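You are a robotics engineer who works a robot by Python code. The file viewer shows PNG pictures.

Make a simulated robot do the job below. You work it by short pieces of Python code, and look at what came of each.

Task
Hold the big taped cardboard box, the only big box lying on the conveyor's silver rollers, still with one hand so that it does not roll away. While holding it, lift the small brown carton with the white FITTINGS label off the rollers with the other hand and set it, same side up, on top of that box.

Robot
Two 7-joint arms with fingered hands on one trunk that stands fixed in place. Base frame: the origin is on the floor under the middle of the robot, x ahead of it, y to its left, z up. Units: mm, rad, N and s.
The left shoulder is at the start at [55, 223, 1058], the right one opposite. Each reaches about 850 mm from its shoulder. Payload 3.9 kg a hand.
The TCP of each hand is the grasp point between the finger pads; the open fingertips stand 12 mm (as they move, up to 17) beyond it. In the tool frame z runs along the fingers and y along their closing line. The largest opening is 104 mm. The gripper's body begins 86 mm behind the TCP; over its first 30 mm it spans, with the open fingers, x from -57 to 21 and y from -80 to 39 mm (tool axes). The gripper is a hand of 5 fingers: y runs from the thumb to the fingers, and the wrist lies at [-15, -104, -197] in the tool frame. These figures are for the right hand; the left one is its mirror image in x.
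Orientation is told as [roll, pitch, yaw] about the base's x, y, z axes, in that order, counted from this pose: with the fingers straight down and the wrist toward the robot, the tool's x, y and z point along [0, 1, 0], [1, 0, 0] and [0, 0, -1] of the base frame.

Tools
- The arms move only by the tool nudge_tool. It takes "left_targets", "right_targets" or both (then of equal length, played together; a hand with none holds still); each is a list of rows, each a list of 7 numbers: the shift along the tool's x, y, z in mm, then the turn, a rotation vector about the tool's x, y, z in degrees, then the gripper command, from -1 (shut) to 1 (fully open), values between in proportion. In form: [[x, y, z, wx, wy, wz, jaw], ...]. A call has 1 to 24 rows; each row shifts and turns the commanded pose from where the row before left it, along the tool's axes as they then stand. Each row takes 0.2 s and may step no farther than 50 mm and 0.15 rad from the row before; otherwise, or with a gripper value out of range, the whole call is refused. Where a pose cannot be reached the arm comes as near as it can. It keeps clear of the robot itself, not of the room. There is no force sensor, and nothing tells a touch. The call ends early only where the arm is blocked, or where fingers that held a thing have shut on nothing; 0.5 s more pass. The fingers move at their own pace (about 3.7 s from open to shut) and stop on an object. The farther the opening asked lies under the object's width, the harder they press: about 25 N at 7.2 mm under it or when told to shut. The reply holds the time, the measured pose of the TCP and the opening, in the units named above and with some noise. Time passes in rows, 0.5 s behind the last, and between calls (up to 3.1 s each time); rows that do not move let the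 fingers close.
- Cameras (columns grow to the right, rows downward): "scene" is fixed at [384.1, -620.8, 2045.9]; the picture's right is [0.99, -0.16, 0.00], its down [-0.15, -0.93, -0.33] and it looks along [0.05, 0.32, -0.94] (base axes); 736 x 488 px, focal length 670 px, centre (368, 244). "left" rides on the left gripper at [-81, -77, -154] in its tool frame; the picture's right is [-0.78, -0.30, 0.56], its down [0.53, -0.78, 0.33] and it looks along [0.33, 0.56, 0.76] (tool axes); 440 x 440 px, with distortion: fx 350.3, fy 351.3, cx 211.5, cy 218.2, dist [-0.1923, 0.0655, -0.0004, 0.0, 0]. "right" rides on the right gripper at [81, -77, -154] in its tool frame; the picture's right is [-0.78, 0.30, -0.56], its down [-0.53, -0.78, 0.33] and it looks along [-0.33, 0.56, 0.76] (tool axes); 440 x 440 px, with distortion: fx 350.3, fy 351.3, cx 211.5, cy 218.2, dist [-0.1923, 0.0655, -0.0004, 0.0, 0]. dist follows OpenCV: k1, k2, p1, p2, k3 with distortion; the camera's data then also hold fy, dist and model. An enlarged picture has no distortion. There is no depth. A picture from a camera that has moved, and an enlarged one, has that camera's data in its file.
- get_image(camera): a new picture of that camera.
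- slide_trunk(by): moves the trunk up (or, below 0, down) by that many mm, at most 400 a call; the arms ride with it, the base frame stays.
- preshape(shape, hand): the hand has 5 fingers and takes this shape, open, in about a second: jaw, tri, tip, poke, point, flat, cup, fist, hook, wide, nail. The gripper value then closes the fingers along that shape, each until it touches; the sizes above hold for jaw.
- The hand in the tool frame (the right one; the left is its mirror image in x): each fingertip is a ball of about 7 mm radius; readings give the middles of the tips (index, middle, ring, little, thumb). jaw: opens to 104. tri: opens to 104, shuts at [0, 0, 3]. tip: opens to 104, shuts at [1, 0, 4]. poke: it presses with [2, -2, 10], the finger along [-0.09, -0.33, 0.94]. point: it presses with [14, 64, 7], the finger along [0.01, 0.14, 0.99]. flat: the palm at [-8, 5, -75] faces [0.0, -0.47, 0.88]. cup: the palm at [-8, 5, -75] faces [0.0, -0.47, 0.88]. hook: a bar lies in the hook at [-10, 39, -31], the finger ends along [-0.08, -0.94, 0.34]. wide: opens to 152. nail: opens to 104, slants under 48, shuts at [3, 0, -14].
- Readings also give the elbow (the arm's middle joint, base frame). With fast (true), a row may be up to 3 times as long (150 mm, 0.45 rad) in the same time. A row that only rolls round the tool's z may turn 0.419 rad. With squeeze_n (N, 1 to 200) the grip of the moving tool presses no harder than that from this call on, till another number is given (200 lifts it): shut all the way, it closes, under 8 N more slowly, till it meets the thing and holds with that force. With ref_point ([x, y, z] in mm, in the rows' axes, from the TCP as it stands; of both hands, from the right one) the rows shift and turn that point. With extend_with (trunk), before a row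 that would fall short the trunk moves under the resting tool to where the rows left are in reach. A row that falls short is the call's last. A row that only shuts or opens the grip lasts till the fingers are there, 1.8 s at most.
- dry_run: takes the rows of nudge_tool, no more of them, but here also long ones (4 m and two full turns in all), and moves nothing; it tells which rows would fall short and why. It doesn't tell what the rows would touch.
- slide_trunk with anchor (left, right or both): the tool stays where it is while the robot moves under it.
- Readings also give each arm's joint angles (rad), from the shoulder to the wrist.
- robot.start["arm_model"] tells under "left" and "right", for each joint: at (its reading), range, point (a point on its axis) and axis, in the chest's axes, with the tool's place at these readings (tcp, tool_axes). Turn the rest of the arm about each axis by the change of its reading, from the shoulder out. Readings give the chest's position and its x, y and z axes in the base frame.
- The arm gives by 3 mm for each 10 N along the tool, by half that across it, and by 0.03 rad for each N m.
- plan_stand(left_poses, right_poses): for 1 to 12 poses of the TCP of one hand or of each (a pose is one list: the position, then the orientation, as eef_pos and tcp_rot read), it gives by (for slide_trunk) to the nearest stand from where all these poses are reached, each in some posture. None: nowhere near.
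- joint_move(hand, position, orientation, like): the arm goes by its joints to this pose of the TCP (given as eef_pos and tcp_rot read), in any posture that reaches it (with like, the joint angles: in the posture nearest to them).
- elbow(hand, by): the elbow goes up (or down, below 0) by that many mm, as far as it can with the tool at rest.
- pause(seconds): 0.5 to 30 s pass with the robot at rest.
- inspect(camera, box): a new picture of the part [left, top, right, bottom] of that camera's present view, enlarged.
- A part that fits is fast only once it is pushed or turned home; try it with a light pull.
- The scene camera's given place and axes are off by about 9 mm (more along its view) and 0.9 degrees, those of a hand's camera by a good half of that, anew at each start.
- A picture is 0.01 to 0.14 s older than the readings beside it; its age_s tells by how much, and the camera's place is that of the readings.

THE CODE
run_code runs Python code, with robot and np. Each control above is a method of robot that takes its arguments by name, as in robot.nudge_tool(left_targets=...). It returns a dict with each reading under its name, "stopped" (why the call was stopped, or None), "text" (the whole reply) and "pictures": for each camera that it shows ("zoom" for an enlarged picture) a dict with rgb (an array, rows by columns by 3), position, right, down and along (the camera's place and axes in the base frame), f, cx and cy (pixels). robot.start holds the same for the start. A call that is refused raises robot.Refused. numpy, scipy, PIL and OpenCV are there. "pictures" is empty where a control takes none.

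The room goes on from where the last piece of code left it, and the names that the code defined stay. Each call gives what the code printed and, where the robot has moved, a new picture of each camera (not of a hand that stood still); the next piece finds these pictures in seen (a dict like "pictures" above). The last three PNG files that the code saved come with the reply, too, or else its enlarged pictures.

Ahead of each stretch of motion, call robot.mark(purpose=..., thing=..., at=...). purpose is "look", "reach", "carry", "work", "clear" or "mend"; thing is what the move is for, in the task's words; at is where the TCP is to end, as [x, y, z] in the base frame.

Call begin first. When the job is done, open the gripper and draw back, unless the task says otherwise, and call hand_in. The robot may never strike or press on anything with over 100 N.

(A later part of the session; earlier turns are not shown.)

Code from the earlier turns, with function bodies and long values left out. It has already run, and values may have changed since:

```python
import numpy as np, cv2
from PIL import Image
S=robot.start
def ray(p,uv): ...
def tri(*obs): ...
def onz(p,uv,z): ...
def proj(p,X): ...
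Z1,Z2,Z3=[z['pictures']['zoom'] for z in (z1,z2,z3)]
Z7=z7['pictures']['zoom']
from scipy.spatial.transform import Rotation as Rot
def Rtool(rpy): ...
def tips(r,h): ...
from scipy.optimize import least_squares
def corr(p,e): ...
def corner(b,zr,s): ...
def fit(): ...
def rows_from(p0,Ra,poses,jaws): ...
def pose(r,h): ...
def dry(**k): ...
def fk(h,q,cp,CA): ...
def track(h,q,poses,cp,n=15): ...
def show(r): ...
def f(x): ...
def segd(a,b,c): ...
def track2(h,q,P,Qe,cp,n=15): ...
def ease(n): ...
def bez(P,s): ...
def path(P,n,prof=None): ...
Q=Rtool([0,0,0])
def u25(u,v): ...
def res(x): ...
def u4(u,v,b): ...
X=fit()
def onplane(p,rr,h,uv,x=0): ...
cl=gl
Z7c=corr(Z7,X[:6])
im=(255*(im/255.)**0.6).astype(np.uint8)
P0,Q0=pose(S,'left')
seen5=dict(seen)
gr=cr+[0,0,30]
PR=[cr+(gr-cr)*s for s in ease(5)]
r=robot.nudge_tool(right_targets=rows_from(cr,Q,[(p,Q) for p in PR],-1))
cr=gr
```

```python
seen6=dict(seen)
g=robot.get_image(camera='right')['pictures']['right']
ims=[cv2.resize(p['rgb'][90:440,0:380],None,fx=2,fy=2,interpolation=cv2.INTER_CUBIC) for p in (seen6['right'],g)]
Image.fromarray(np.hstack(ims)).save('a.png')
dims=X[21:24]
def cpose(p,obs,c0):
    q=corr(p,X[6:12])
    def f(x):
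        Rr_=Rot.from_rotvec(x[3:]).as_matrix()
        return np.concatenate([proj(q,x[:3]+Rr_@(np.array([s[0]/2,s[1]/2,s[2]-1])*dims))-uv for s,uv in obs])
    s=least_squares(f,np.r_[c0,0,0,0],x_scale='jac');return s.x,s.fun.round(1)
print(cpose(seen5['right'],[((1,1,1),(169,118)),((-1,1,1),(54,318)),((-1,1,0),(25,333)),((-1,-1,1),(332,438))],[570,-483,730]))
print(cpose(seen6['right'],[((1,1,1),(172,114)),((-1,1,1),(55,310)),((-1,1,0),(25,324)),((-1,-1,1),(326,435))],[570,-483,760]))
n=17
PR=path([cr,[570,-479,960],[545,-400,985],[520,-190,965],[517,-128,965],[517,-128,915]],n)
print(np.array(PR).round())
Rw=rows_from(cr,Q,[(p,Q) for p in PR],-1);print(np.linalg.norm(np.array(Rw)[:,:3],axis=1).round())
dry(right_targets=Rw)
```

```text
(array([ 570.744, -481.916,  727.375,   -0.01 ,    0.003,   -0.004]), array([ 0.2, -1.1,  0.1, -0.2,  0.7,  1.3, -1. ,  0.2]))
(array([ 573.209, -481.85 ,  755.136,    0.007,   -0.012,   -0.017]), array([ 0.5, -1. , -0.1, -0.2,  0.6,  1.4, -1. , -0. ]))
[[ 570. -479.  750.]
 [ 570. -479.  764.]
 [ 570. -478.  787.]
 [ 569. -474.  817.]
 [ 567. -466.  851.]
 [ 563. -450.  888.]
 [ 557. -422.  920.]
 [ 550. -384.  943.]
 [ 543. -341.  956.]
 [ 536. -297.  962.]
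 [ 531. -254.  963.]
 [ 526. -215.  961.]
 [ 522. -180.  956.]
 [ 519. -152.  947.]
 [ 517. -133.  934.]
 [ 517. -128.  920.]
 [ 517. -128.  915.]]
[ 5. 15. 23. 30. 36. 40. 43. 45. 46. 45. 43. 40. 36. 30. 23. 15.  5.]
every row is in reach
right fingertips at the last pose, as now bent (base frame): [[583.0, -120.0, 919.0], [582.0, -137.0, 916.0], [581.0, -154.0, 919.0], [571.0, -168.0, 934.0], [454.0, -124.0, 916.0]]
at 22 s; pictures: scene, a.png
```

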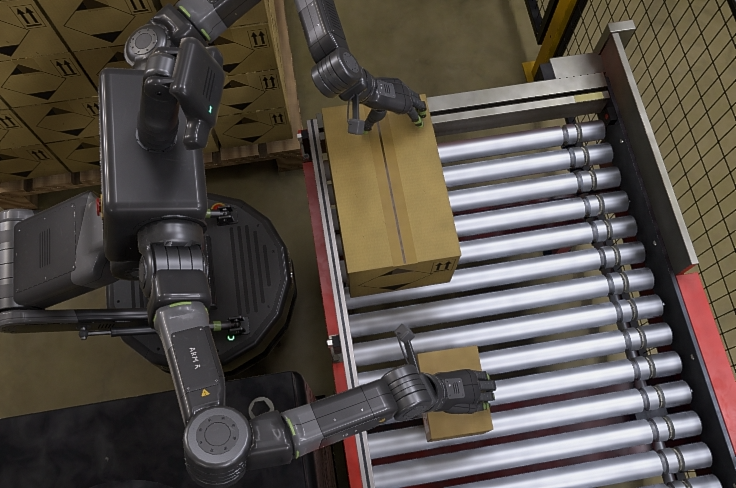

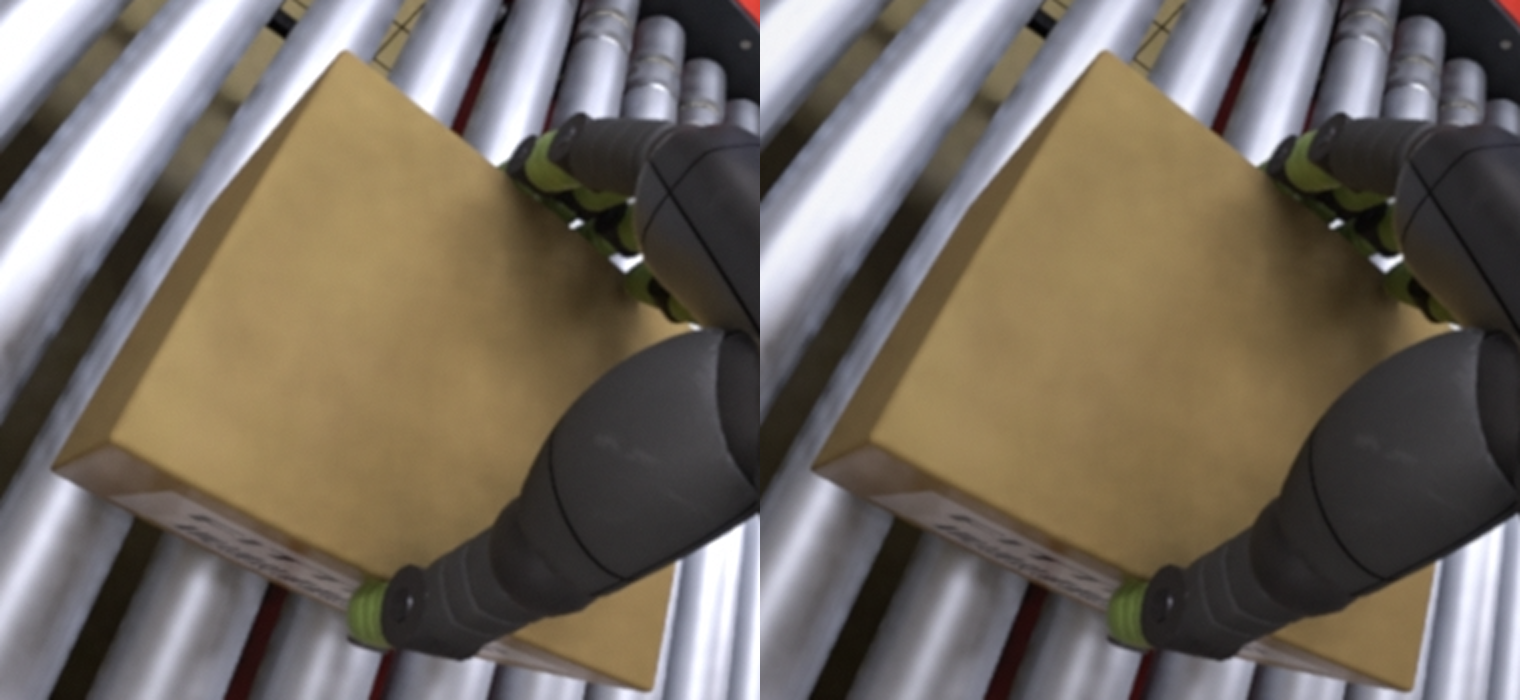

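```python
n=23
t=np.linspace(0,1,n+1)[1:]
from scipy.special import betainc
prof=betainc(2,2.7,t)
gr=np.array([516,-131,902.5])
PR=path([cr,[570,-479,950],[545,-400,965],[520,-190,950],[516,-131,945],gr],n,prof)
Rw=rows_from(cr,Q,[(p,Q) for p in PR],-1);print(np.c_[np.array(PR),np.linalg.norm(np.array(Rw)[:,:3],axis=1)].round())
d=robot.dry_run(right_targets=Rw)['text'];print(d)
if d.startswith('every row'):
    robot.mark(purpose='carry',thing='small brown carton with the FITTINGS label',at=[516,-131,903])
    r=robot.nudge_tool(right_targets=Rw);show(r);cr=gr;R7=r
```

```text
[[ 570. -479.  749.    5.]
 [ 570. -479.  762.   13.]
 [ 570. -478.  781.   19.]
 [ 569. -475.  806.   25.]
 [ 567. -470.  834.   29.]
 [ 565. -458.  865.   33.]
 [ 561. -439.  894.   35.]
 [ 555. -412.  916.   36.]
 [ 549. -379.  932.   37.]
 [ 543. -344.  941.   36.]
 [ 538. -310.  945.   35.]
 [ 533. -277.  947.   33.]
 [ 529. -246.  946.   31.]
 [ 525. -218.  945.   28.]
 [ 522. -193.  941.   25.]
 [ 520. -172.  937.   22.]
 [ 518. -154.  931.   18.]
 [ 517. -142.  924.   15.]
 [ 516. -134.  916.   11.]
 [ 516. -132.  909.    7.]
 [ 516. -131.  905.    4.]
 [ 516. -131.  903.    2.]
 [ 516. -131.  902.    0.]]
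every row is in reach
right fingertips at the last pose, as now bent (base frame): [[582.0, -123.0, 906.0], [581.0, -140.0, 903.0], [580.0, -157.0, 906.0], [570.0, -171.0, 921.0], [453.0, -127.0, 903.0]]
stopped None
time 27.0
left_eef_pos [547.8, 66.7, 809.4]
left_tcp_rot [0.002, -0.014, 0.003]
left_width 104.0
left_shape jaw
left_fingertips [[-5.9, 57.1, 3.0], [10.9, 59.8, 4.5], [27.9, 59.4, -0.1], [42.6, 56.7, -18.6], [0.7, -58.9, 1.8]]
left_joint angles [2.149, 0.559, -1.609, 2.023, -2.011, 1.499, -1.653]
left_elbow [385.8, 381.4, 1005.2]
right_eef_pos [514.5, -128.8, 907.3]
right_tcp_rot [0.0, 0.003, -0.001]
right_width 115.4
right_shape wide
right_fingertips [[5.9, 65.5, -2.3], [-10.3, 64.9, 1.5], [-28.5, 64.1, -2.4], [-42.4, 57.5, -18.9], [0.2, -63.0, 0.5]]
right_joint angles [-0.312, 2.471, 1.079, 2.072, 1.613, -1.192, 1.342]
right_elbow [271.4, -412.8, 1145.7]
right joints allow a turn about the tool's z of [0.349, -2.269]
trunk travel left (down, up) [-81.0, 310.0]
chest position [68.8, -1.4, 949.5]
chest axes [[0.9424, 0.0001, -0.3344], [0.0001, 1.0, 0.0006], [0.3344, -0.0006, 0.9424]]
at 27 s; pictures: scene, right
```

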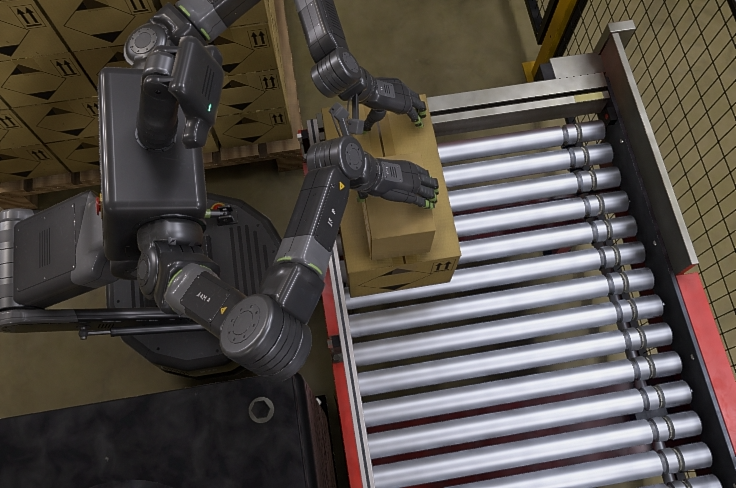

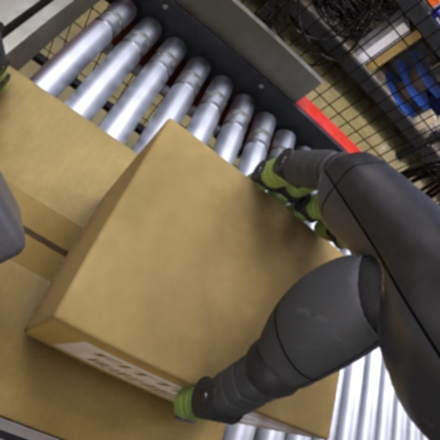

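```python
n=11
gr=np.array([450,-290,1040.]);gl=np.array([540,60,930.])
PR=[cr]+path([cr,[516,-131,1000],[505,-160,1035],gr],n)+[gr]*4
PL=[cl]*8+path([cl,[548,65,880],gl],8)
Rw=rows_from(cr,Q,[(p,Q) for p in PR],0.9);L=rows_from(cl,Q,[(p,Q) for p in PL],1)
d=robot.dry_run(left_targets=L,right_targets=Rw)['text'];print(d)
if d.startswith('every row'):
    robot.mark(purpose='clear',thing='small brown carton and big taped cardboard box',at=[450,-290,1040])
    r=robot.nudge_tool(left_targets=L,right_targets=Rw);show(r);cr=gr;cl=gl;R8=r
```

```text
every row is in reach
left fingertips at the last pose, as now bent (base frame): [[597.0, 55.0, 928.0], [599.0, 72.0, 927.0], [599.0, 89.0, 931.0], [596.0, 104.0, 950.0], [480.0, 61.0, 929.0]]
right fingertips at the last pose, as now bent (base frame): [[514.0, -282.0, 1043.0], [513.0, -299.0, 1040.0], [512.0, -316.0, 1043.0], [505.0, -331.0, 1060.0], [385.0, -287.0, 1041.0]]
stopped None
time 32.0
left_eef_pos [538.7, 61.7, 930.8]
left_tcp_rot [0.0, 0.002, 0.003]
left_width 104.0
left_shape jaw
left_fingertips [[-5.9, 57.1, 3.0], [10.6, 59.1, 4.0], [27.9, 59.4, -0.1], [42.6, 56.7, -18.6], [0.7, -58.9, 1.8]]
left_joint angles [2.335, 0.511, -1.447, 1.866, -1.751, 1.642, -1.803]
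left_elbow [371.6, 367.4, 1062.5]
right_eef_pos [448.0, -288.4, 1041.3]
right_tcp_rot [0.0, 0.002, -0.001]
right_width 145.2
right_shape wide
right_fingertips [[5.8, 78.7, -10.6], [-10.4, 78.9, -10.2], [-27.8, 79.9, -12.8], [-44.8, 75.9, -34.3], [-0.1, -79.5, -11.9]]
right_joint angles [0.0, 2.056, 1.166, 1.932, 1.857, -1.592, 0.796]
right_elbow [170.1, -503.9, 1096.8]
left joints allow a turn about the tool's z of [0.873, -2.094]
right joints allow a turn about the tool's z of [1.396, -2.094]
trunk travel left (down, up) [-81.0, 310.0]
chest position [69.0, -1.8, 949.6]
chest axes [[0.9424, 0.0003, -0.3344], [0.0, 1.0, 0.001], [0.3344, -0.001, 0.9424]]
at 32 s; pictures: scene, right, left
```

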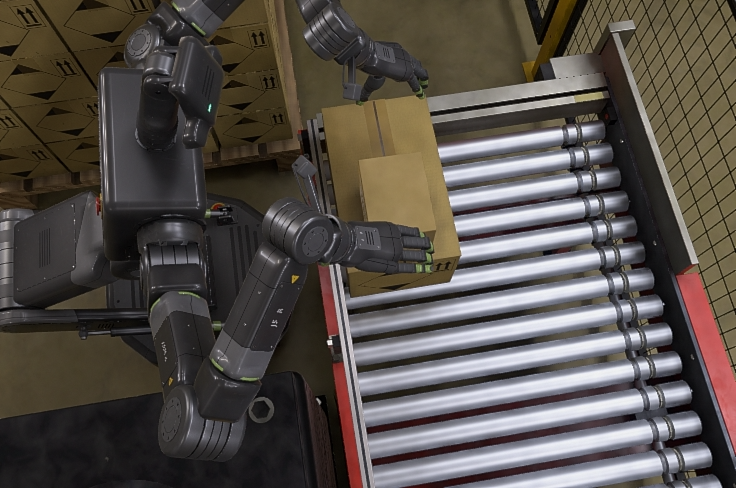

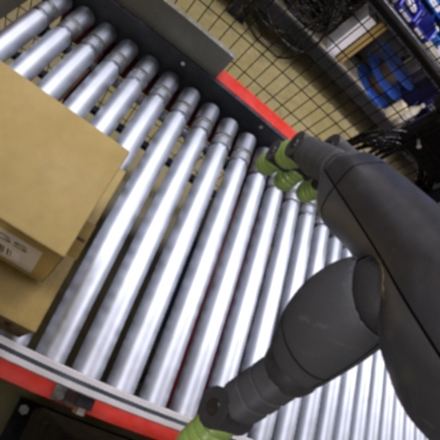

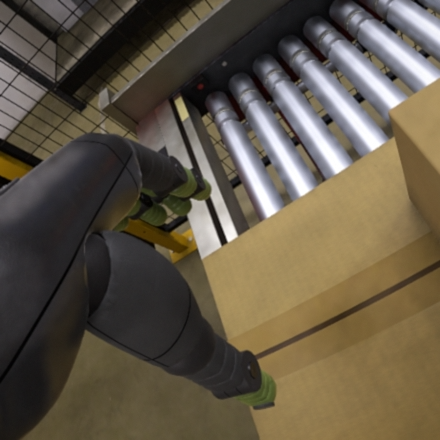

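```python
zf=robot.inspect(camera='scene',box=[290,80,500,310])['pictures']['zoom']
Image.fromarray(np.hstack([Z2['rgb'][:,130:580],zf['rgb'][:,130:580]])).save('a.png')
sc=corr(seen['scene'],X[:6]);rc=corr(seen['right'],X[6:12])
print('carton top',[onz(sc,uv,917) for uv in [(359,159),(421,152)]],[onz(rc,uv,917) for uv in [(129,151),(64,257)]])
print('box top',[onz(sc,uv,801) for uv in [(322,108),(426,93),(461,255)]],onz(rc,(35,332),801))
```

```text
carton top [array([458.8, -51.6, 917. ]), array([576. , -56.1, 917. ])] [array([ 575.1, -215.3,  917. ]), array([ 455.5, -214.7,  917. ])]
box top [array([407.9, 138.9, 801. ]), array([632.9, 139.2, 801. ]), array([ 630.6, -232. ,  801. ])] [ 407.2 -232.5  801. ]
at 32 s; pictures: a.png
```

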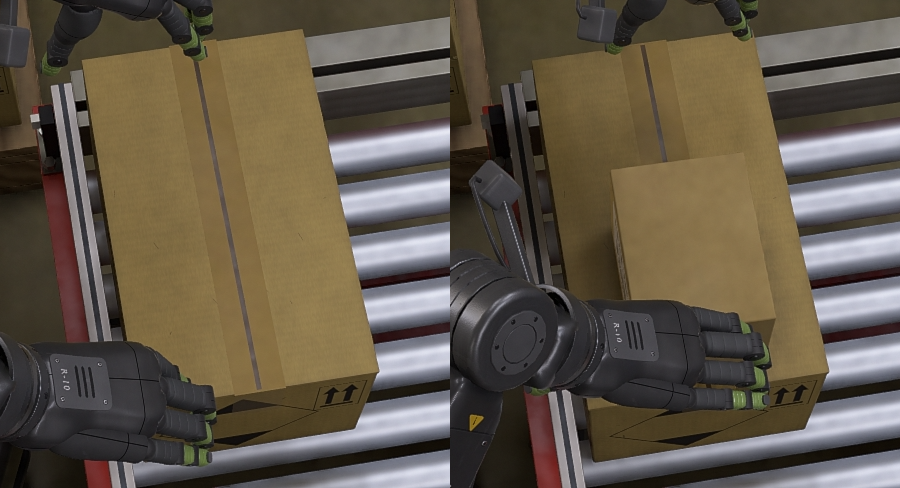

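Request:
hand_in()

```text
Handed in.
```

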